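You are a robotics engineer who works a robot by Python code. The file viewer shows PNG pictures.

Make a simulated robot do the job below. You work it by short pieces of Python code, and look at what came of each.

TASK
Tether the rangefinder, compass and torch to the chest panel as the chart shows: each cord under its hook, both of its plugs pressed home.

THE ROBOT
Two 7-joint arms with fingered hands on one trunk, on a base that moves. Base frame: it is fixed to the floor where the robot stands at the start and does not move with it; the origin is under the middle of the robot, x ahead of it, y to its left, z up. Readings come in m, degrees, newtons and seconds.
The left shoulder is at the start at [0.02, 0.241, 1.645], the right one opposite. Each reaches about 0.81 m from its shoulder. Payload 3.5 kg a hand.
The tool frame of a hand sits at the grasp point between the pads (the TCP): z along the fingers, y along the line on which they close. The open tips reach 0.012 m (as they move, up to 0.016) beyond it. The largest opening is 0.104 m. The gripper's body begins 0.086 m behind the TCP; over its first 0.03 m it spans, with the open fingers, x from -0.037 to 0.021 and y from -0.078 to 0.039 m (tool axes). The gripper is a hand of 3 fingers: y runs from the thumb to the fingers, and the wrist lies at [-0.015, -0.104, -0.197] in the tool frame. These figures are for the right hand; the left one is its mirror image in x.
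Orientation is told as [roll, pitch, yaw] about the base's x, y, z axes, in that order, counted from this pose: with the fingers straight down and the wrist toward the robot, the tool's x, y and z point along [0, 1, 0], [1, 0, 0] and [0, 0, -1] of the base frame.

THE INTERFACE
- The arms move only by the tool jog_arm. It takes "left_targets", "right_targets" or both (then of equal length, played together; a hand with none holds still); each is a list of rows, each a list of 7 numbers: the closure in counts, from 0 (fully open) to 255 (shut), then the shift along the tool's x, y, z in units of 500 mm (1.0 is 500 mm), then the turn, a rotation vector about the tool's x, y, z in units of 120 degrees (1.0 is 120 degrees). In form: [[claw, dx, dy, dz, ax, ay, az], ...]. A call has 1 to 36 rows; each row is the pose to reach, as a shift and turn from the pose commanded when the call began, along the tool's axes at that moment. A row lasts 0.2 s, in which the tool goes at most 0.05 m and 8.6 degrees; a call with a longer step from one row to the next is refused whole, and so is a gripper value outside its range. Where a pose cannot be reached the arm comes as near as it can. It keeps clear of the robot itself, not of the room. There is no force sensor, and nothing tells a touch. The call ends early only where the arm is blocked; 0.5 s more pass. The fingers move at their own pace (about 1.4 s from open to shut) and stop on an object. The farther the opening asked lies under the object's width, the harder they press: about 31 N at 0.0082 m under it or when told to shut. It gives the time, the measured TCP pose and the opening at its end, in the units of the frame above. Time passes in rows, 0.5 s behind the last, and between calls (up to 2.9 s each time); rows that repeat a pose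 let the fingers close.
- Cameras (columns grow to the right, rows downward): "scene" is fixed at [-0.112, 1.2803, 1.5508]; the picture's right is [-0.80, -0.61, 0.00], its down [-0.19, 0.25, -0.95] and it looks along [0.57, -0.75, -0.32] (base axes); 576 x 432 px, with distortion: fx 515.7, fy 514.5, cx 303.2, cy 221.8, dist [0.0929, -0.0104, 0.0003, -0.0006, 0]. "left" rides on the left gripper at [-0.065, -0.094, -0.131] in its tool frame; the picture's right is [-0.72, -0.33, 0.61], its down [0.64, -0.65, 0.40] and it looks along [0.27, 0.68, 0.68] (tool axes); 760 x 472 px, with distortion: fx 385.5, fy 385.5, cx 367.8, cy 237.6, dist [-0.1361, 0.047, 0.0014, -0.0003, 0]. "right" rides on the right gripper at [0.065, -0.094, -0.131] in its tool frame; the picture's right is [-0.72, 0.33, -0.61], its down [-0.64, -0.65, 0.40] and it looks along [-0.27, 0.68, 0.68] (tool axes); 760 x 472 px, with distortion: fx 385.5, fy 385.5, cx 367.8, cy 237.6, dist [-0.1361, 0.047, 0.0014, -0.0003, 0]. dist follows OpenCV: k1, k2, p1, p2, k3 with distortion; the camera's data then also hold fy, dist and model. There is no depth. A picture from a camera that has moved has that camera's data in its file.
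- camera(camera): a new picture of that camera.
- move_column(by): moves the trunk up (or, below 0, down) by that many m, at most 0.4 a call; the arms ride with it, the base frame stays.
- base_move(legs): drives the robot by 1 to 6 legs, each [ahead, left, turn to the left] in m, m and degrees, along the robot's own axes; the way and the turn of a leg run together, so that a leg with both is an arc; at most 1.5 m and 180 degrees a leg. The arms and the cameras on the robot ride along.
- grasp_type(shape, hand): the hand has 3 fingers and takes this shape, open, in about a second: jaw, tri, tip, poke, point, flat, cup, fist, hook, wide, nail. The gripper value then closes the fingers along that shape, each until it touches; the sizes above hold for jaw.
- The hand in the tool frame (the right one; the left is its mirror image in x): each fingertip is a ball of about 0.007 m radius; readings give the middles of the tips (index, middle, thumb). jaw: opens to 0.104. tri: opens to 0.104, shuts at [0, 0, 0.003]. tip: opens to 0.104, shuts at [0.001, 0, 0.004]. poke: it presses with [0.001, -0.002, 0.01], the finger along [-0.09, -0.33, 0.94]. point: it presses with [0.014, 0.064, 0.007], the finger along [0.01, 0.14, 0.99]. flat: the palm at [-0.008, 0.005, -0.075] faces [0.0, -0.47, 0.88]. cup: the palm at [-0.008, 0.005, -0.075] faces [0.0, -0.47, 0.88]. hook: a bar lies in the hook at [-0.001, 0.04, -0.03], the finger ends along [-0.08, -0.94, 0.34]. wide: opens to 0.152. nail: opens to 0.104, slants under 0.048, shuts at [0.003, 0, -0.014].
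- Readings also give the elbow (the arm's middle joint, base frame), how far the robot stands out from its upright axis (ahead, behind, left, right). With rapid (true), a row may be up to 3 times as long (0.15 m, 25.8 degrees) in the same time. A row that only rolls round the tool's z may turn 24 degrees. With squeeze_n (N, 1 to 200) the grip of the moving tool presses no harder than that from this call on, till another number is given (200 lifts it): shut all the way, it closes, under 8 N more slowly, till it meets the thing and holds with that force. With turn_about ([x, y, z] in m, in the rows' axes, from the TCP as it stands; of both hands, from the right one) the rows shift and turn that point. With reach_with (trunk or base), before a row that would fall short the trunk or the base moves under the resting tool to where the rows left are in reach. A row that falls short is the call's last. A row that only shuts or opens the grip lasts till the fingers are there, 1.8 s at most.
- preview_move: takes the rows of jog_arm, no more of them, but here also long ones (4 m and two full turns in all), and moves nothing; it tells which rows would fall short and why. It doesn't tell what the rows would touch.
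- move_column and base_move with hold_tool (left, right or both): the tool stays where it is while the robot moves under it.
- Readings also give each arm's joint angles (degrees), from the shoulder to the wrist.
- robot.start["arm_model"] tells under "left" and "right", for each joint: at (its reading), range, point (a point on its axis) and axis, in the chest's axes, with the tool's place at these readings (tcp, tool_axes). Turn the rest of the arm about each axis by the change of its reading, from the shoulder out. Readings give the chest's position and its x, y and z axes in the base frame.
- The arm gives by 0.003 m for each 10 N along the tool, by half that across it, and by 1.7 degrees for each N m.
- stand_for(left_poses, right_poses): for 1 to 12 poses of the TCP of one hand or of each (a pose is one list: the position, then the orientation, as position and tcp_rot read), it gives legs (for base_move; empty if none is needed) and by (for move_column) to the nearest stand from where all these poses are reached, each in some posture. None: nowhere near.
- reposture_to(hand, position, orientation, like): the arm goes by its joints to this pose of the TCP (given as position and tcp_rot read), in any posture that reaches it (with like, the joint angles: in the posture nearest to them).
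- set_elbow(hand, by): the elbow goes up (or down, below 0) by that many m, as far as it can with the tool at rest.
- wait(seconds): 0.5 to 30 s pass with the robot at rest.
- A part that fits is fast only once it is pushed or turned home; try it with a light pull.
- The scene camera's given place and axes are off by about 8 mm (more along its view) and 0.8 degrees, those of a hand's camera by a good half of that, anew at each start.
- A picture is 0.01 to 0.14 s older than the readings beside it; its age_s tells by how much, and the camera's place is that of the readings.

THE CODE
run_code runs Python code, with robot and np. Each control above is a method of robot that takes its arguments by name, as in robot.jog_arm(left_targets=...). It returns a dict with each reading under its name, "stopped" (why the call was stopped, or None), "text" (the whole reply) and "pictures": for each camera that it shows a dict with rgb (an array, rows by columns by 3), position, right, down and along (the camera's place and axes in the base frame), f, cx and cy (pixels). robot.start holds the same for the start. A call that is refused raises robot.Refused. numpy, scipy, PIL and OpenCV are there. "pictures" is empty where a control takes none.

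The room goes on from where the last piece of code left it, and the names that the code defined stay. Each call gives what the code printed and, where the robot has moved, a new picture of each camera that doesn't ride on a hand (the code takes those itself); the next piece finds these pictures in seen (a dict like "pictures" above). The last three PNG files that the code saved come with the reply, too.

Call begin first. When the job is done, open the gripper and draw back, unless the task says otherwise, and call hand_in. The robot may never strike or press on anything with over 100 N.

Request:
begin()

```text
The code runs in /workdir/runs/start0.
time: 0.0
left_position: [0.5676, 0.0114, 1.2667]
left_tcp_rot: [0.1, 0.0, 0.0]
left_finger_gap: 0.1035
left_shape: jaw
left_fingertips: [[-0.006, 0.0576, 0.0029], [0.0105, 0.0584, 0.0038], [0.0004, -0.0591, 0.0021]]
left_joint angles: [67.7, 6.0, -90.1, 63.0, 35.4, -62.0, 71.7]
left_elbow: [0.299, 0.2439, 1.5317]
right_position: [0.3519, -0.3148, 1.1722]
right_tcp_rot: [0.1, 0.1, 0.1]
right_finger_gap: 0.1036
right_shape: jaw
right_fingertips: [[0.0056, 0.0582, 0.0036], [-0.0114, 0.059, 0.0041], [0.0004, -0.0589, 0.0017]]
right_joint angles: [-2.5, 56.9, -36.0, 112.9, 11.6, -48.7, 55.7]
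right_elbow: [0.0339, -0.4835, 1.4676]
trunk travel left (down, up): [-0.739, 0.015]
robot x, y, heading: [-0.0004, -0.0009, -0.2]
stands out: [0.643, 0.24, 0.307, 0.561]
chest position: [0.0005, -0.0005, 1.645]
chest axes: [[1.0, 0.0, 0.0003], [0.0, 1.0, 0.0], [-0.0003, 0.0, 1.0]]
at 0 s; pictures: scene
```

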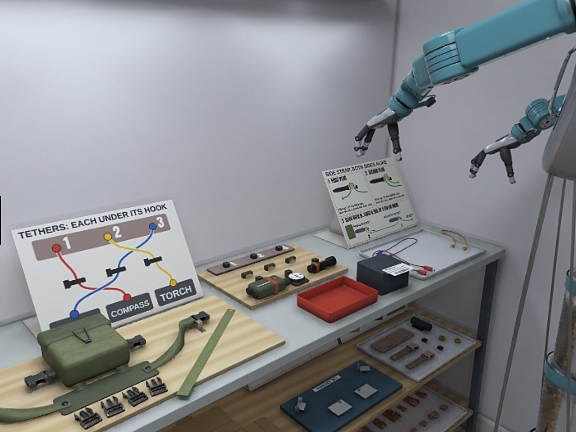

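```python
from PIL import Image
import cv2, json
print(robot.start.keys())
print(robot.start['arm_model'])
def save(p,name,s=1):
    im=Image.fromarray(p['rgb'] if isinstance(p,dict) else p)
    if s!=1: im=im.resize((int(im.width*s),int(im.height*s)),Image.LANCZOS)
    im.save(name)
sc=robot.start['pictures']['scene']
print({k:v for k,v in sc.items() if k!='rgb'})
save(sc,'s.png',3)
l=robot.camera(camera='left'); r=robot.camera(camera='right')
print(l['text'])
print({k:v for k,v in l['pictures']['left'].items() if k!='rgb'})
save(l['pictures']['left'],'l.png',2);save(r['pictures']['right'],'r.png',2)
```

```text
dict_keys(['stopped', 'text', 'time', 'left_position', 'left_tcp_rot', 'left_finger_gap', 'left_shape', 'left_fingertips', 'left_joint angles', 'left_elbow', 'right_position', 'right_tcp_rot', 'right_finger_gap', 'right_shape', 'right_fingertips', 'right_joint angles', 'right_elbow', 'trunk travel left (down, up)', 'robot x, y, heading', 'stands out', 'chest position', 'chest axes', 'pictures', 'arm_model'])
{'left': {'at': [67.75, 6.03, -90.15, 62.97, 35.4, -62.01, 71.74], 'range': [[-66.0, 170.0], [-23.0, 147.0], [-147.0, 147.0], [2.0, 144.0], [-164.0, 164.0], [-115.0, 115.0], [-172.0, 172.0]], 'point': [[0.02, 0.1735, 0.0], [0.02, 0.2405, 0.0], [0.1033, 0.25, -0.0341], [0.3004, 0.2436, -0.1148], [0.3676, 0.1846, -0.1425], [0.463, 0.026, -0.182], [0.4961, 0.026, -0.2259]], 'axis': [[0.0, -1.0, 0.0], [0.3786, 0.0, 0.9255], [-0.9204, -0.105, 0.3766], [-0.3789, 0.0026, -0.9254], [-0.504, 0.8381, 0.2087], [-0.7584, -0.3139, -0.5712], [-0.6014, -0.0007, 0.7989]], 'slides': [False, False, False, False, False, False, False], 'tcp': [0.5673, 0.011, -0.3793], 'tool_axes': [[-0.0008, 1.0, 0.0002], [1.0, 0.0008, -0.0005], [-0.0005, 0.0002, -1.0]]}, 'right': {'at': [-2.48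, 56.88, -35.96, 112.88, 11.56, -48.7, 55.68], 'range': [[-66.0, 170.0], [-23.0, 147.0], [-147.0, 147.0], [2.0, 144.0], [-164.0, 164.0], [-115.0, 115.0], [-172.0, 172.0]], 'point': [[0.02, -0.1735, 0.0], [0.02, -0.2405, 0.0], [0.0179, -0.3163, -0.0494], [0.0355, -0.4839, -0.1797], [0.1091, -0.4472, -0.2244], [0.2482, -0.3296, -0.276], [0.2813, -0.3295, -0.32]], 'axis': [[0.0, -1.0, 0.0], [-0.9991, 0.0, 0.0433], [-0.0236, -0.8376, -0.5458], [0.616, -0.4422, 0.6519], [0.7346, 0.6212, -0.2728], [0.6605, -0.5629, 0.4969], [0.6014, 0.0004, -0.7989]], 'slides': [False, False, False, False, False, False, False], 'tcp': [0.3525, -0.3144, -0.4733], 'tool_axes': [[-0.0012, 1.0, -0.0004], [1.0, 0.0012, -0.0005], [-0.0005, -0.0004, -1.0]]}}
{'position': array([-0.112 ,  1.2803,  1.5508]), 'right': array([-0.7961, -0.6051,  0.    ]), 'down': array([-0.1937,  0.2549, -0.9474]), 'along': array([ 0.5733, -0.7542, -0.3202]), 'f': 515.7, 'cx': 303.2, 'cy': 221.8, 'fy': 514.5, 'dist': array([ 0.0929, -0.0104,  0.0003, -0.0006,  0.    ]), 'model': 'radial', 'age_s': 0.039}
taken
{'position': array([ 0.474 , -0.0541,  1.3974]), 'right': array([-0.3257, -0.7201, -0.6127]), 'down': array([-0.6542,  0.6395, -0.4037]), 'along': array([ 0.6825,  0.2694, -0.6794]), 'f': 385.5, 'cx': 367.8, 'cy': 237.6, 'fy': 385.5, 'dist': array([-0.1361,  0.047 ,  0.0014, -0.0003,  0.    ]), 'model': 'radial', 'age_s': 0.047}
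at 0 s; pictures: s.png, l.png, r.png
```

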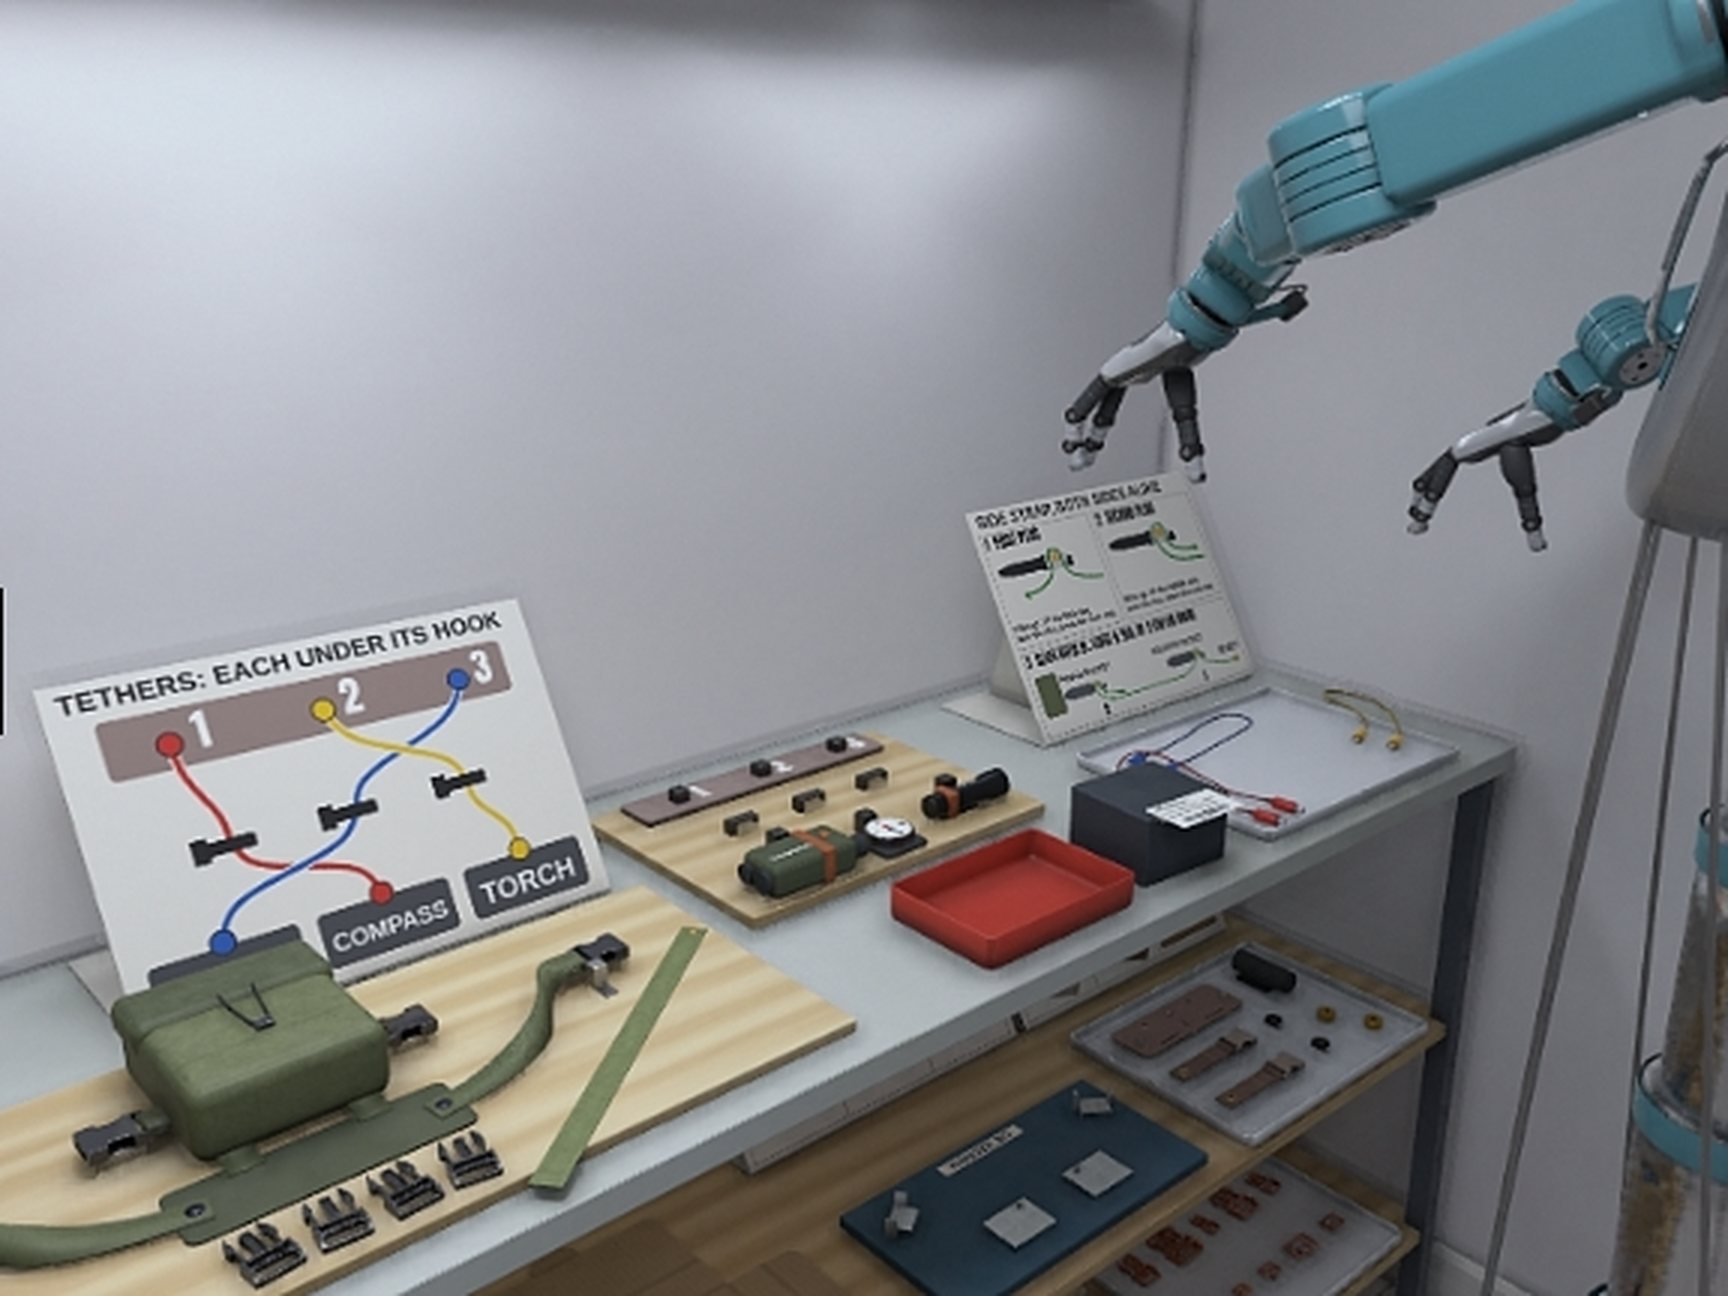

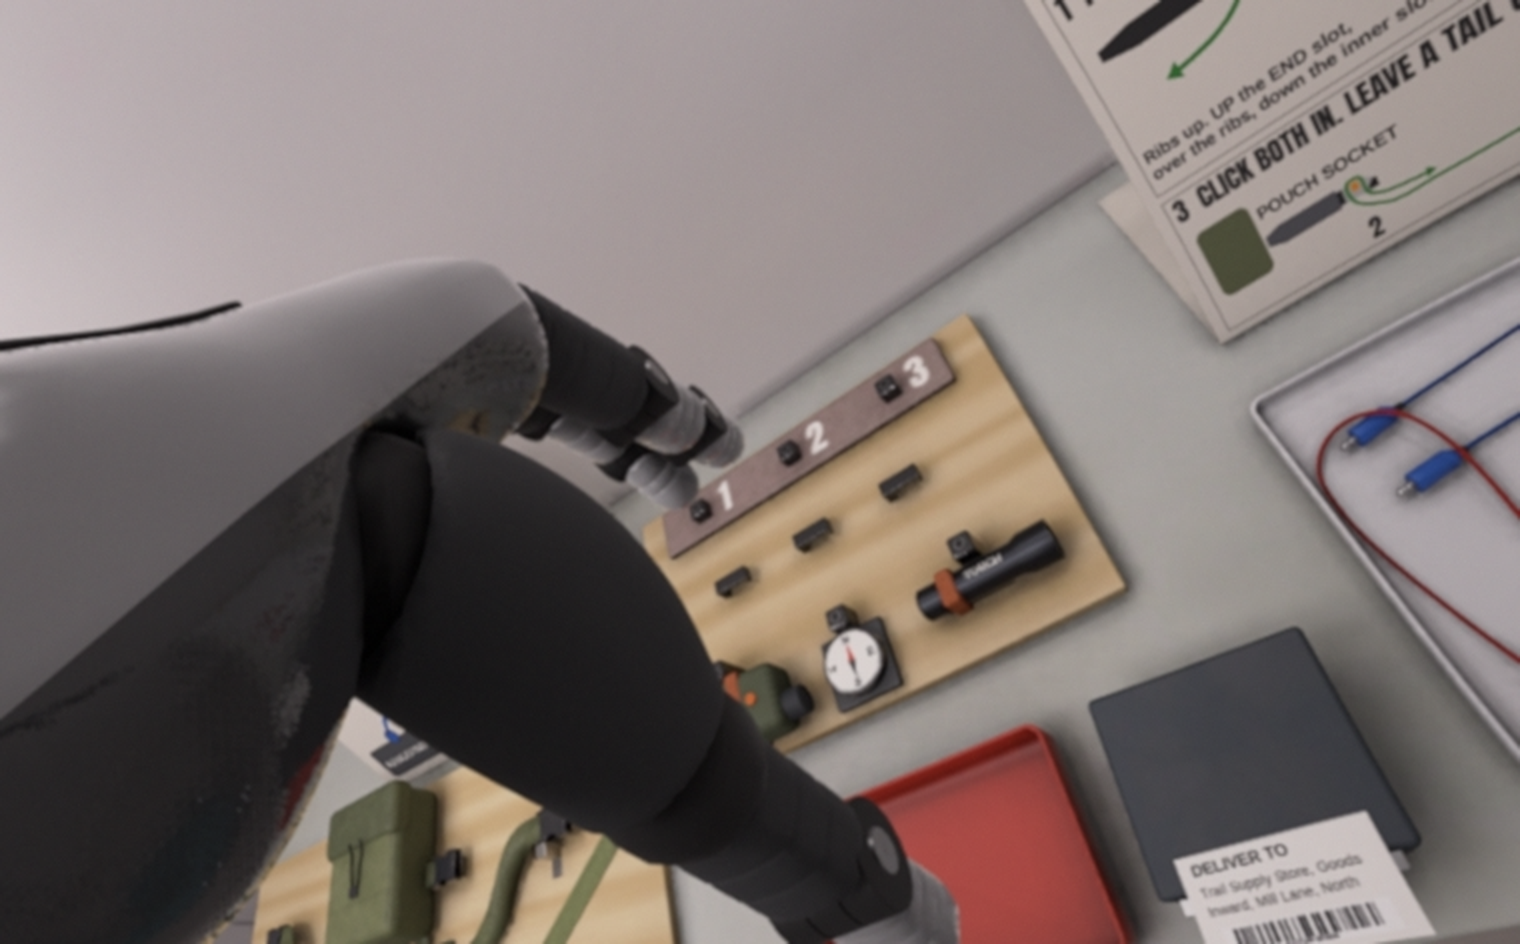

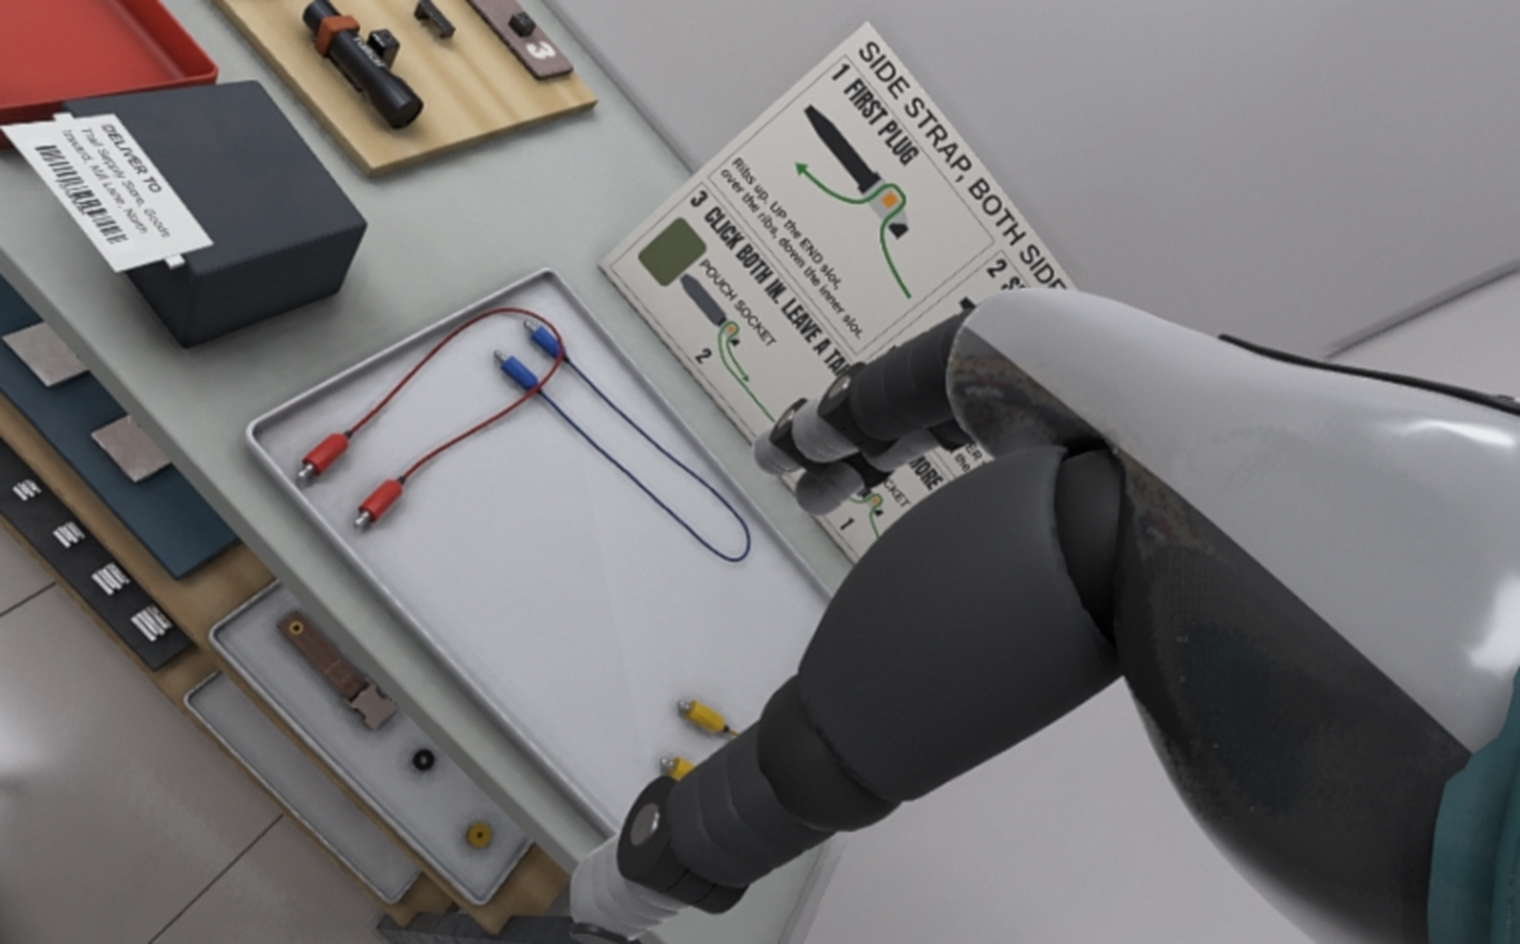

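```python
from scipy.spatial.transform import Rotation as Rot, Slerp
np.set_printoptions(precision=4,suppress=True,linewidth=150)
def Kmat(p): return np.array([[p['f'],0,p['cx']],[0,p.get('fy',p['f']),p['cy']],[0,0,1.]])
def Rcam(p):
    M=np.array([p['right'],p['down'],p['along']]).T
    U,_,V=np.linalg.svd(M); return U@V
def ray(p,u,v):
    x=cv2.undistortPointsIter(np.array([[[u,v]]],float),Kmat(p),np.array(p['dist'],float),None,None,(3,100,1e-9))[0,0]
    d=Rcam(p)@np.array([x[0],x[1],1]); return np.array(p['position']),d/np.linalg.norm(d)
def onz(p,u,v,z):
    o,d=ray(p,u,v); return o+d*(z-o[2])/d[2]
def proj(p,X):
    X=np.atleast_2d(np.array(X,float)); Xc=(X-p['position'])@Rcam(p)
    uv,_=cv2.projectPoints(Xc,np.zeros(3),np.zeros(3),Kmat(p),np.array(p['dist'],float)); return uv[:,0]
def tri(obs):
    A=np.zeros((3,3));b=np.zeros(3);rs=[]
    for p,u,v in obs:
        o,d=ray(p,u,v);M=np.eye(3)-np.outer(d,d);A+=M;b+=M@o;rs.append((o,M))
    X=np.linalg.solve(A,b); return X,np.array([np.linalg.norm(M@(X-o)) for o,M in rs])
L0=l['pictures']['left'];R0=r['pictures']['right']
pts={'sock3':[(sc,836/3,743/3),(L0,888/2,385/2),(R0,523/2,20/2)],
'board_fr':[(sc,1044/3,804/3),(L0,1126/2,586/2),(R0,372/2,170/2)],
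'board_br':[(L0,967/2,315/2),(R0,596/2,99/2)],
'torchsock':[(sc,945/3,778/3),(L0,961/2,542/2),(R0,385/2,40/2)],
'sock2':[(sc,761/3,766/3),(L0,790/2,451/2)],
'sock1':[(sc,680/3,793/3),(L0,701/2,509/2)],
'blue1':[(L0,1372/2,430/2),(R0,545/2,340/2)],
'blue2':[(L0,1432/2,471/2),(R0,518/2,372/2)],
'red1':[(sc,1266/3,818/3),(R0,326/2,453/2)],
'red2':[(sc,1285/3,805/3),(R0,381/2,499/2)],
'y1':[(sc,1359/3,736/3),(R0,706/2,717/2)],
'boxtop':[(L0,1298/2,628/2),(R0,365/2,224/2)],
'chartcorner':[(sc,1045/3,745/3),(L0,1224/2,342/2),(R0,598/2,266/2)],
'charttop':[(sc,965/3,513/3),(R0,868/2,22/2)],
}
for k,o in pts.items(): print(k,*tri(o))
```

```text
sock3 [ 0.9664 -0.0117  0.8775] [0.0128 0.012  0.0046]
board_fr [ 0.6991 -0.055   0.8567] [0.0172 0.0146 0.0033]
board_br [ 0.9565 -0.1111  0.8738] [0.0012 0.0012]
torchsock [0.7865 0.016  0.888 ] [0.0145 0.0117 0.004 ]
sock2 [0.9873 0.0961 0.8785] [0.0121 0.0121]
sock1 [1.005  0.2067 0.8801] [0.0106 0.0106]
blue1 [ 0.6617 -0.2358  0.8764] [0.0005 0.0005]
blue2 [ 0.6224 -0.2373  0.8752] [0.0004 0.0004]
red1 [ 0.5056 -0.182   0.8505] [0.0096 0.0096]
red2 [ 0.5035 -0.2252  0.8515] [0.0094 0.0094]
y1 [ 0.5272 -0.4968  0.8436] [0.0102 0.0102]
boxtop [ 0.582  -0.1141  0.9332] [0.0006 0.0006]
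chartcorner [ 0.8063 -0.2268  0.8462] [0.0176 0.0161 0.004 ]
charttop [ 0.9656 -0.2517  1.1128] [0.0045 0.0045]
at 0 s; pictures: none, as the robot has not moved
```

```python
for uv in [(0,245),(300,570),(575,865)]: print('edge',onz(R0,uv[0]/2,uv[1]/2,0.86))
for uv in [(248,428),(548,268),(615,835)]: print('tray',onz(R0,uv[0]/2,uv[1]/2,0.875))
for uv in [(967,315),(1126,586),(645,528),(780,750)]: print('board',onz(L0,uv[0]/2,uv[1]/2,0.875))
for uv in [(1035,728),(850,800)]: print('redtray',onz(L0,uv[0]/2,uv[1]/2,0.89))
for uv in [(1515,745),(1280,668),(400,1290)]: print('sc',onz(sc,uv[0]/3,uv[1]/3,0.84))
RB=np.array([[0,1,0],[1,0,0],[0,0,-1.]]).T
def rpy2R(r): return Rot.from_euler('xyz',r,degrees=True).as_matrix()@RB
def R2rpy(R): return Rot.from_matrix(R@RB.T).as_euler('xyz',degrees=True)
for h in ['left','right']:
    pass
print(robot.stand_for(right_poses=[[0.97,0.0,0.92,0,0,0],[0.6,-0.24,0.88,0,0,0],[0.53,-0.5,0.88,0,0,0]])['text'])
print(robot.stand_for(right_poses=[[0.97,0.0,0.92,45,0,0],[1.0,0.2,0.92,45,0,0]],left_poses=[[1.0,0.2,0.92,-45,0,0]])['text'])
```

```text
edge [0.4656 0.0111 0.86  ]
edge [ 0.4243 -0.2207  0.86  ]
edge [ 0.3762 -0.4451  0.86  ]
tray [ 0.4642 -0.1487  0.875 ]
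tray [ 0.7241 -0.1997  0.875 ]
tray [ 0.3988 -0.4536  0.875 ]
board [ 0.9565 -0.1119  0.875 ]
board [ 0.6778 -0.061   0.875 ]
board [1.0302 0.2734 0.875 ]
board [0.7326 0.2241 0.875 ]
redtray [0.6316 0.0399 0.89  ]
redtray [0.6617 0.1794 0.89  ]
sc [ 0.3819 -0.6011  0.84  ]
sc [ 0.7347 -0.7035  0.84  ]
sc [0.6584 0.8106 0.84  ]
legs: [[0.225, 0.15, 0.0], [0.0, 0.0, 15.0]]
by: -0.5
legs: [[0.225, 0.3, 0.0]]
by: -0.7
at 0 s; pictures: scene
```

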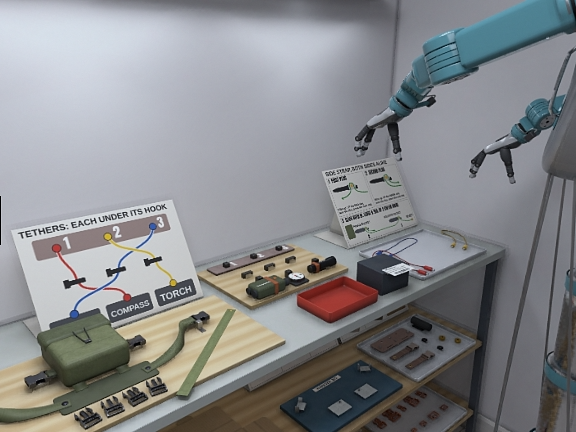

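```python
S={'last':robot.start}
CL={'left':0,'right':0}
def upd(r):
    if 'left_position' in r: S['last']=r
    if r.get('stopped'): print('STOPPED:',r['stopped'])
    return r
def pose(h):
    r=S['last']; return np.array(r[h+'_position'],float),rpy2R(r[h+'_tcp_rot'])
CMD={h:pose(h) for h in ['left','right']}
def sync(h=None):
    for k in ([h] if h else ['left','right']): CMD[k]=pose(k)
def st():
    r=S['last']
    for h in ['left','right']:
        print(h,np.array(r[h+'_position']),r[h+'_tcp_rot'],'gap',r[h+'_finger_gap'],r[h+'_shape'],'q',r[h+'_joint angles'],'elb',r[h+'_elbow'])
    print('t',r['time'],'base',r['robot x, y, heading'],'chest',r['chest position'],r['chest axes'][0],r['trunk travel left (down, up)'],r['stands out'])
def row(h,p,R,c,ref=None):
    p0,R0_=ref or CMD[h]
    return [float(c)]+list(map(float,R0_.T@(p-p0)/0.5))+list(map(float,Rot.from_matrix(R0_.T@R).as_rotvec(degrees=True)/120))
def path(h,wps,step=0.04,astep=7.5):
    p0,Ra=CMD[h];out=[]
    for p,R in wps:
        p=p0 if p is None else np.array(p,float); R=Ra if R is None else R
        rv=Rot.from_matrix(Ra.T@R).as_rotvec()
        n=int(max(1,np.ceil(np.linalg.norm(p-p0)/step),np.ceil(np.degrees(np.linalg.norm(rv))/astep)))
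        for i in range(1,n+1): out.append((p0+(p-p0)*i/n,Ra@Rot.from_rotvec(rv*i/n).as_matrix()))
        p0,Ra=p,R
    return out
def play(h,ps,c=None,**kw):
    if c is not None: CL[h]=c
    while ps:
        k=0
        while k<min(36,len(ps)) and np.degrees(np.linalg.norm(Rot.from_matrix(CMD[h][1].T@ps[k][1]).as_rotvec()))<115 and np.linalg.norm(ps[k][0]-CMD[h][0])<0.49: k+=1
        ch,ps=ps[:k],ps[k:]
        r=upd(robot.jog_arm(**{h+'_targets':[row(h,p,R,CL[h]) for p,R in ch]},**kw))
        CMD[h]=ch[-1]
        p,R=pose(h); e=p-CMD[h][0]; ea=np.degrees(np.linalg.norm(Rot.from_matrix(R.T@CMD[h][1]).as_rotvec()))
        if r['stopped'] or np.linalg.norm(e)>0.006 or ea>3:
            print('DEV',h,e,ea); print(r['text'][:600])
            if r['stopped']: sync(h)
            return False
    return True
def go(h,p=None,R=None,c=None,step=0.04,astep=7.5,**kw): return play(h,path(h,[(p,R)],step,astep),c,**kw)
def prev(h,wps):
    ps=path(h,wps,0.1,25)
    return robot.preview_move(**{h+'_targets':[row(h,p,R,CL[h]) for p,R in ps]})['text']
PICS=[]
def cam(h,name=None,s=2):
    p=robot.camera(camera=h)['pictures'][h]; p=dict(p); p['hand']=h; p['id']=len(PICS)
    if h!='scene': p['tcp']=pose(h)
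    PICS.append(p)
    if name: save(p,name,s)
    print('pic',p['id'],h)
    return p
for p,h in [(L0,'left'),(R0,'right')]:
    p['hand']=h;p['tcp']=pose(h);p['id']=len(PICS);PICS.append(p)
r=upd(robot.move_column(by=-0.2,hold_tool='both'));print(r['text']);sync()
```

```text
STOPPED: the arm was blocked; the commanded pose is now the measured one
time: 2.5
left_position: [0.5691, 0.0101, 1.2681]
left_tcp_rot: [0.1, 0.0, 0.0]
left_finger_gap: 0.1035
left_shape: jaw
left_fingertips: [[-0.006, 0.0576, 0.0029], [0.0105, 0.0584, 0.0038], [0.0004, -0.0591, 0.0021]]
left_joint angles: [71.0, 7.9, -88.2, 68.3, 37.7, -66.9, 71.0]
left_elbow: [0.3073, 0.253, 1.5126]
right_position: [0.3555, -0.3019, 1.1744]
right_tcp_rot: [0.1, 0.1, 0.0]
right_finger_gap: 0.1036
right_shape: jaw
right_fingertips: [[0.0056, 0.0582, 0.0036], [-0.0114, 0.059, 0.0041], [0.0004, -0.0589, 0.0017]]
right_joint angles: [-0.6, 59.0, -34.7, 120.5, 14.6, -56.0, 56.0]
right_elbow: [0.0389, -0.4905, 1.4378]
trunk travel left (down, up): [-0.702, 0.052]
robot x, y, heading: [-0.0004, -0.0012, -0.2]
stands out: [0.644, 0.24, 0.317, 0.568]
chest position: [-0.0001, -0.001, 1.6072]
chest axes: [[1.0, -0.0001, -0.001], [0.0001, 1.0, 0.0005], [0.001, -0.0005, 1.0]]
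stopped: the arm was blocked; the commanded pose is now the measured one
the right hand was carried 0.013 m aside
at 2 s; pictures: scene
```

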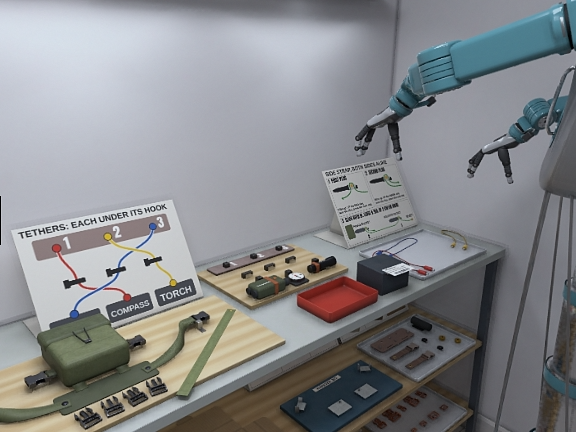

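```python
r=upd(robot.base_move(legs=[[0.04,0.22,0]]));sync();st()
r=upd(robot.base_move(legs=[[0,0,-11]]));sync();st()
a=cam('left','l.png');b=cam('right','r.png')
```

```text
left [0.6063 0.231  1.2672] [0.2, 0.0, 0.1] gap 0.1035 jaw q [71.0, 7.9, -88.2, 68.3, 37.7, -66.9, 71.0] elb [0.3466, 0.4737, 1.5125]
right [ 0.3959 -0.0834  1.173 ] [0.1, 0.1, 0.2] gap 0.1036 jaw q [-0.6, 59.0, -34.7, 120.4, 14.7, -55.9, 56.0] elb [0.0832, -0.2716, 1.4399]
t 4.8 base [0.0398, 0.2202, 0.2] chest [0.0396, 0.2172, 1.608] [1.0, 0.0018, -0.0005] [-0.702, 0.052] [0.643, 0.24, 0.316, 0.569]
left [0.5993 0.1232 1.2663] [0.0, 0.0, -10.8] gap 0.1035 jaw q [71.0, 7.9, -88.2, 68.3, 37.7, -66.9, 71.0] elb [0.3875, 0.4088, 1.511]
right [ 0.3328 -0.1437  1.1741] [-0.1, 0.0, -10.9] gap 0.1036 jaw q [-0.7, 59.0, -34.7, 120.4, 14.6, -55.9, 56.0] elb [-0.0125, -0.2727, 1.4361]
t 6.1 base [0.0434, 0.2184, -10.8] chest [0.0403, 0.219, 1.6089] [0.982, -0.1888, -0.0009] [-0.702, 0.052] [0.644, 0.24, 0.318, 0.567]
pic 2 left
pic 3 right
at 6 s; pictures: scene, l.png, r.png
```

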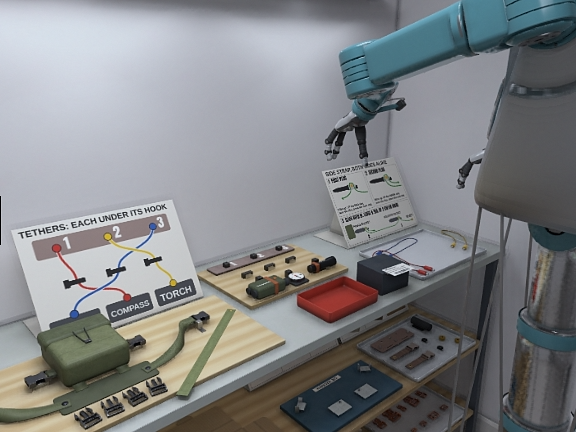

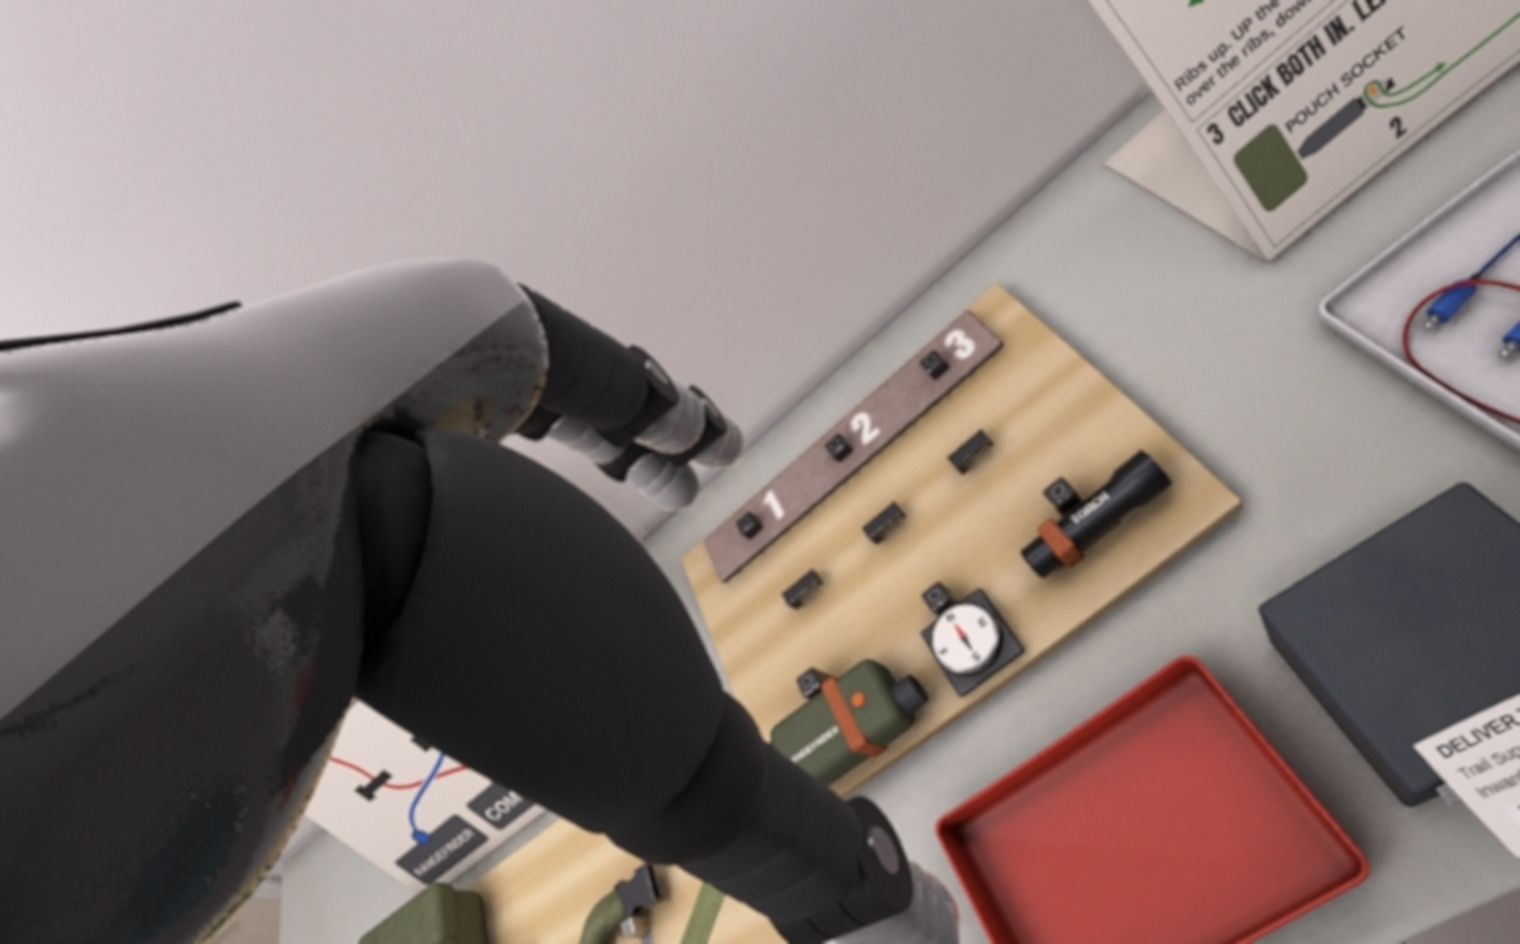

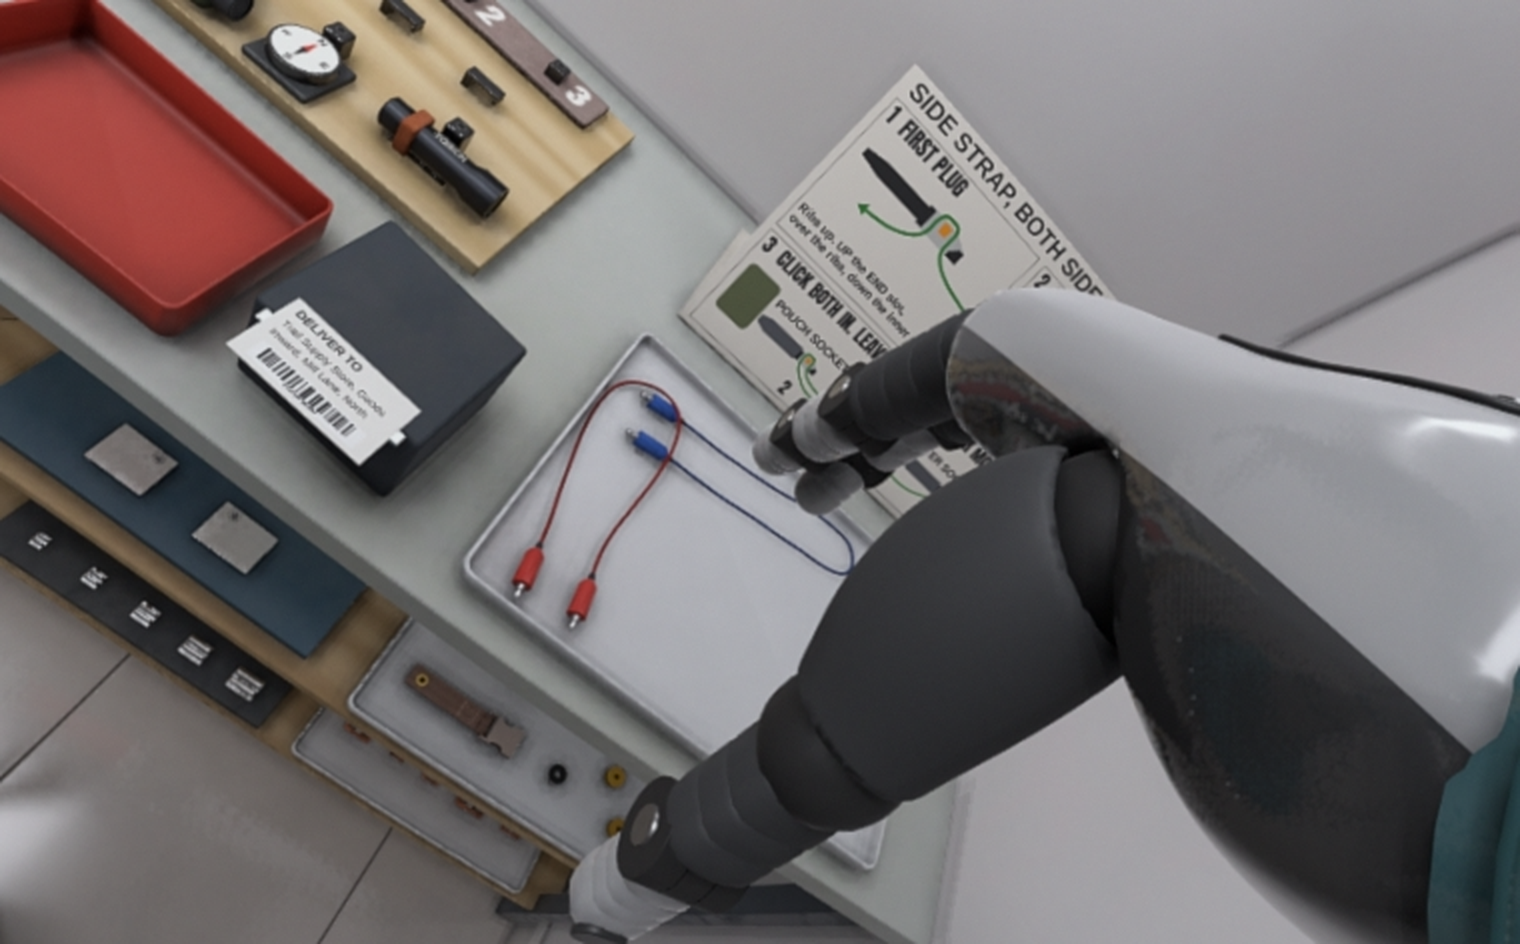

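```python
BZ=Rot.from_euler('z',-11,degrees=True).as_matrix()
def W(u,v=None,z=None):
    p=np.array(u,float) if v is None else np.array([u,v,z],float); return BZ@p
def B(p): return BZ.T@np.array(p,float)
def RW(r,p,y): return BZ@rpy2R([r,p,y])
def stb():
    r=S['last']
    for h in ['left','right']:
        p,R=pose(h)
        print(h,'B',B(p),R2rpy(BZ.T@R).round(1),'gap',r[h+'_finger_gap'],r[h+'_shape'],'q',r[h+'_joint angles'],'elb',B(r[h+'_elbow']).round(3))
    b=r['robot x, y, heading']
    print('t',r['time'],'base',B([b[0],b[1],0])[:2],round(b[2]+11,1),'chest',B(r['chest position']),r['chest axes'][0],r['trunk travel left (down, up)'],r['stands out'])
stb()
go('left',W(0.55,0.42,1.22),RW(0,0,0))
go('right',W(0.55,0.02,1.22),RW(0,0,0))
stb()
r=upd(robot.move_column(by=-0.25,hold_tool='both'));sync();stb()
```

```text
left B [0.5648 0.2353 1.2663] [0.  0.  0.2] gap 0.1035 jaw q [71.0, 7.9, -88.2, 68.3, 37.7, -66.9, 71.0] elb [0.302 0.475 1.511]
right B [ 0.3541 -0.0776  1.1741] [-0.1  0.   0.1] gap 0.1036 jaw q [-0.7, 59.0, -34.7, 120.4, 14.6, -55.9, 56.0] elb [ 0.04  -0.27   1.436]
t 6.1 base [0.0009 0.2227] 0.2 chest [-0.0022  0.2227  1.6089] [0.982, -0.1888, -0.0009] [-0.702, 0.052] [0.644, 0.24, 0.318, 0.567]
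left B [0.5481 0.4177 1.2216] [0.  0.  0.1] gap 0.1035 jaw q [66.2, 36.5, -89.9, 84.3, 37.0, -54.1, 66.1] elb [0.252 0.622 1.505]
right B [0.5475 0.0189 1.2208] [-0.1  0.1  0.1] gap 0.1036 jaw q [37.2, 26.9, -42.4, 84.9, 21.4, -67.6, 37.0] elb [ 0.203 -0.139  1.4  ]
t 9.2 base [0.0009 0.2226] 0.2 chest [-0.0032  0.2226  1.6082] [0.9819, -0.1892, -0.0004] [-0.702, 0.052] [0.628, 0.24, 0.462, 0.438]
left B [0.55   0.4194 1.2229] [0.  0.  0.1] gap 0.1035 jaw q [92.1, 42.5, -78.6, 99.2, 61.0, -80.5, 56.5] elb [0.272 0.648 1.365]
right B [0.548  0.0199 1.2213] [-0.1  0.   0.1] gap 0.1036 jaw q [63.0, 28.3, -34.8, 100.1, 37.0, -102.9, 36.3] elb [ 0.284 -0.144  1.246]
t 13.5 base [0.0009 0.2226] 0.2 chest [0.0113 0.2232 1.359 ] [0.9812, -0.189, -0.0378] [-0.452, 0.302] [0.629, 0.24, 0.493, 0.444]
at 13 s; pictures: scene
```

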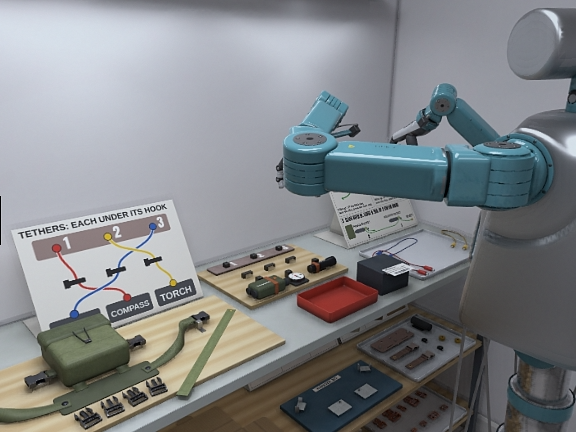

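```python
r=upd(robot.base_move(legs=[[0.14,0,0]]));sync();stb()
r=upd(robot.move_column(by=-0.08));sync();stb()
a=cam('left','l.png');b=cam('right','r.png')
```

```text
left B [0.6913 0.4192 1.2214] [-0.   0.1  0.1] gap 0.1035 jaw q [92.0, 42.5, -78.6, 99.2, 61.0, -80.4, 56.5] elb [0.412 0.647 1.364]
right B [0.6899 0.0201 1.2187] [-0.1  0.1  0.1] gap 0.1036 jaw q [62.9, 28.3, -34.9, 100.0, 37.0, -102.8, 36.3] elb [ 0.421 -0.146  1.247]
t 15.2 base [0.1373 0.2225] 0.2 chest [0.1515 0.2228 1.3597] [0.9812, -0.189, -0.0387] [-0.454, 0.301] [0.63, 0.24, 0.493, 0.444]
left B [0.6898 0.4189 1.1441] [ 0.  -0.1  0.1] gap 0.1035 jaw q [74.2, 36.7, -50.2, 103.0, 47.9, -96.5, 47.8] elb [0.429 0.628 1.209]
right B [0.6884 0.0204 1.1397] [-0.1 -0.1  0.1] gap 0.1036 jaw q [60.5, 23.9, -27.3, 103.8, 31.1, -108.4, 32.0] elb [ 0.436 -0.126  1.14 ]
t 16.7 base [0.1377 0.2226] 0.2 chest [0.1646 0.2221 1.2792] [0.9791, -0.1886, -0.0755] [-0.374, 0.381] [0.628, 0.24, 0.479, 0.422]
pic 4 left
pic 5 right
at 17 s; pictures: scene, l.png, r.png
```

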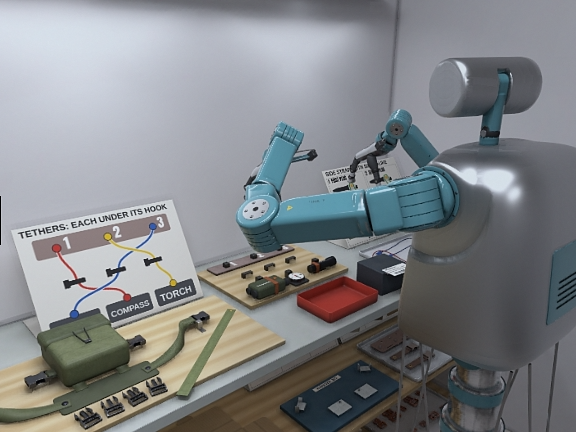

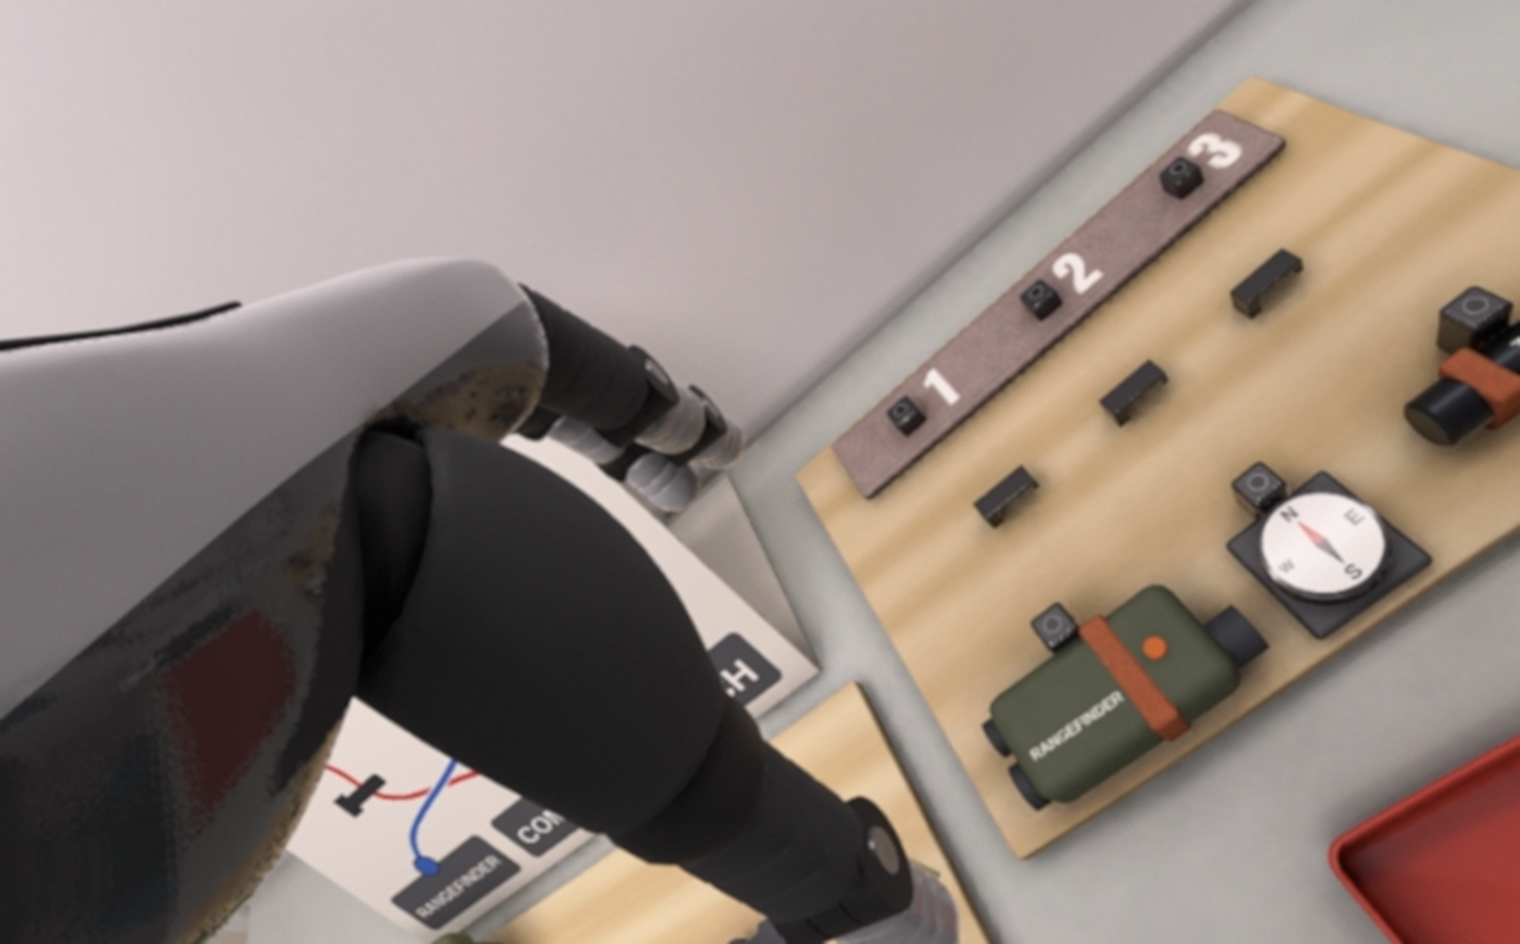

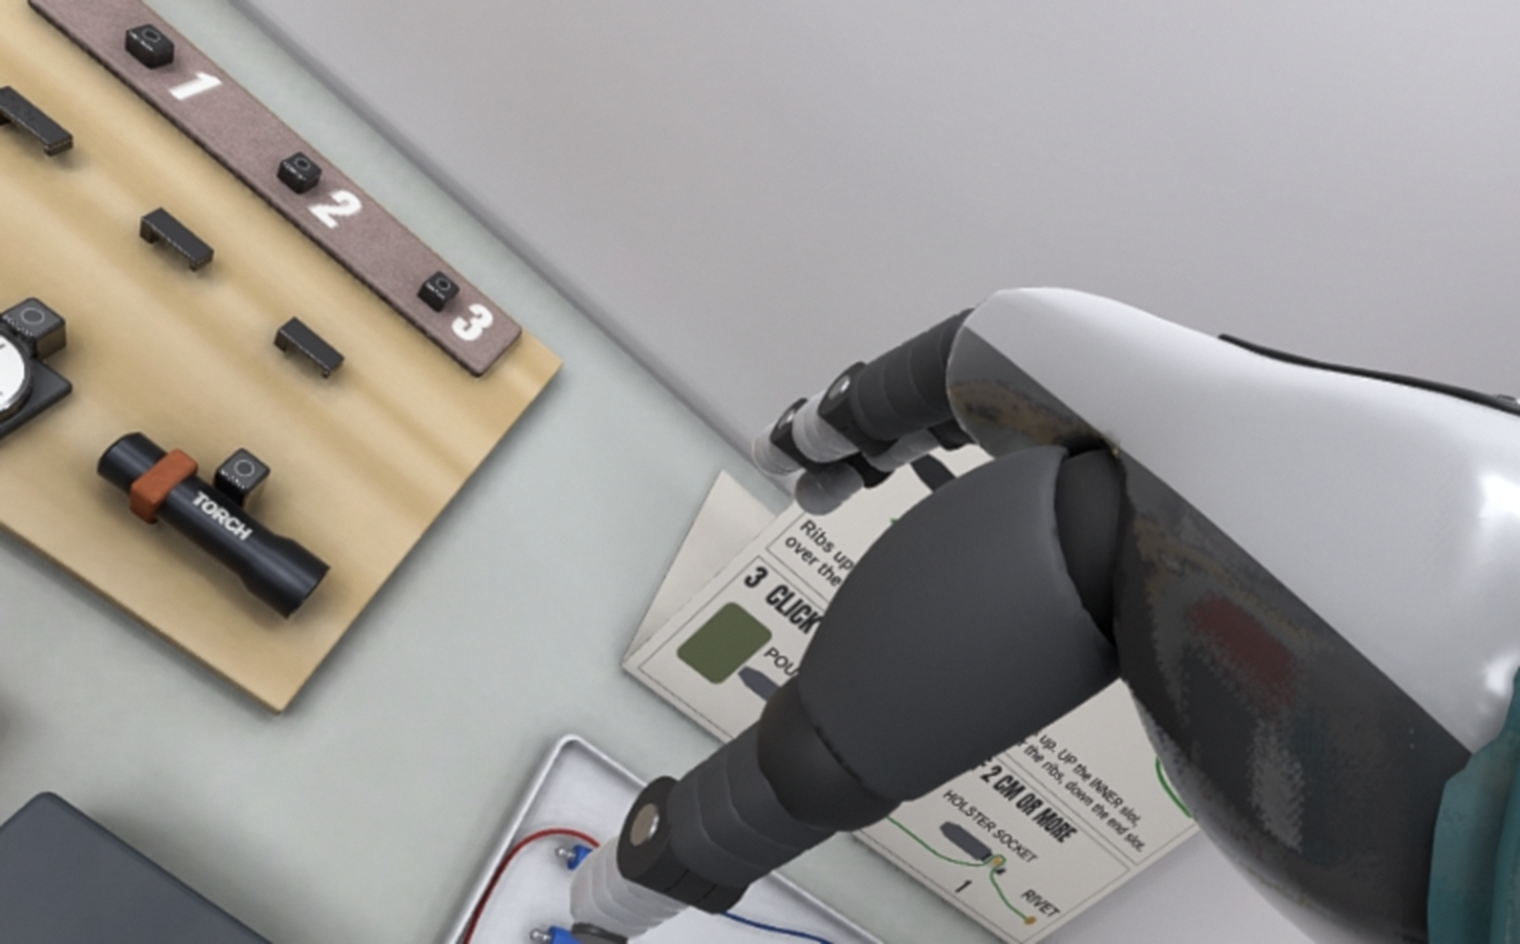

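```python
def crop(p,u,v,w=60,s=8,h=None):
    h=h or w
    im=Image.fromarray(p['rgb']); u0,v0=int(round(u-w/2)),int(round(v-h/2))
    return im.crop((u0,v0,u0+w,v0+h)).resize((w*s,h*s),Image.BICUBIC),(u0,v0)
P=PICS
def T(obs): 
    X,e=tri([(P[i],(u+.5)/2-.5,(v+.5)/2-.5) for i,u,v in obs]); return B(X),e
for k,o in {'s1':[(4,902,406),(5,151,35),(2,748,519)],'s2':[(4,1038,290),(5,302,163),(2,837,441)],'s3':[(4,1180,168),(5,443,283),(2,933,359)],
'torch':[(4,1475,305),(5,244,467),(2,1059,490)],'comp':[(4,1259,481),(5,31,316),(2,935,594)],'rf':[(4,1052,624),(2,809,681)],
'br':[(4,1254,77),(5,563,364),(2,998,284)],'fr':[(5,281,709),(2,1241,502),(3,476,268)],'fl':[(4,1024,854)]*1+[(sc and 4,1024,854)]}.items():
    try: print(k,*T(o))
    except Exception as e: print(k,e)
im,_=crop(P[5],130,130,260,5,220);im.save('a.png')
im,_=crop(P[4],580,200,260,5,260);im.save('b.png')
```

```text
s1 [0.9273 0.3818 0.8939] [0.0012 0.0014 0.0026]
s2 [0.9257 0.2722 0.8968] [0.0014 0.0025 0.003 ]
s3 [0.9246 0.164  0.8983] [0.0016 0.004  0.0038]
torch [0.7508 0.158  0.904 ] [0.0024 0.0054 0.0034]
comp [0.7505 0.2722 0.8941] [0.0023 0.0038 0.0017]
rf [0.751  0.3895 0.9002] [0.0002 0.0002]
br [0.9639 0.077  0.873 ] [0.0015 0.0039 0.0034]
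fr [0.6836 0.0748 0.8665] [0.0056 0.0062 0.0022]
fl [0.6064 0.3698 1.2222] [0. 0.]
at 17 s; pictures: a.png, b.png
```

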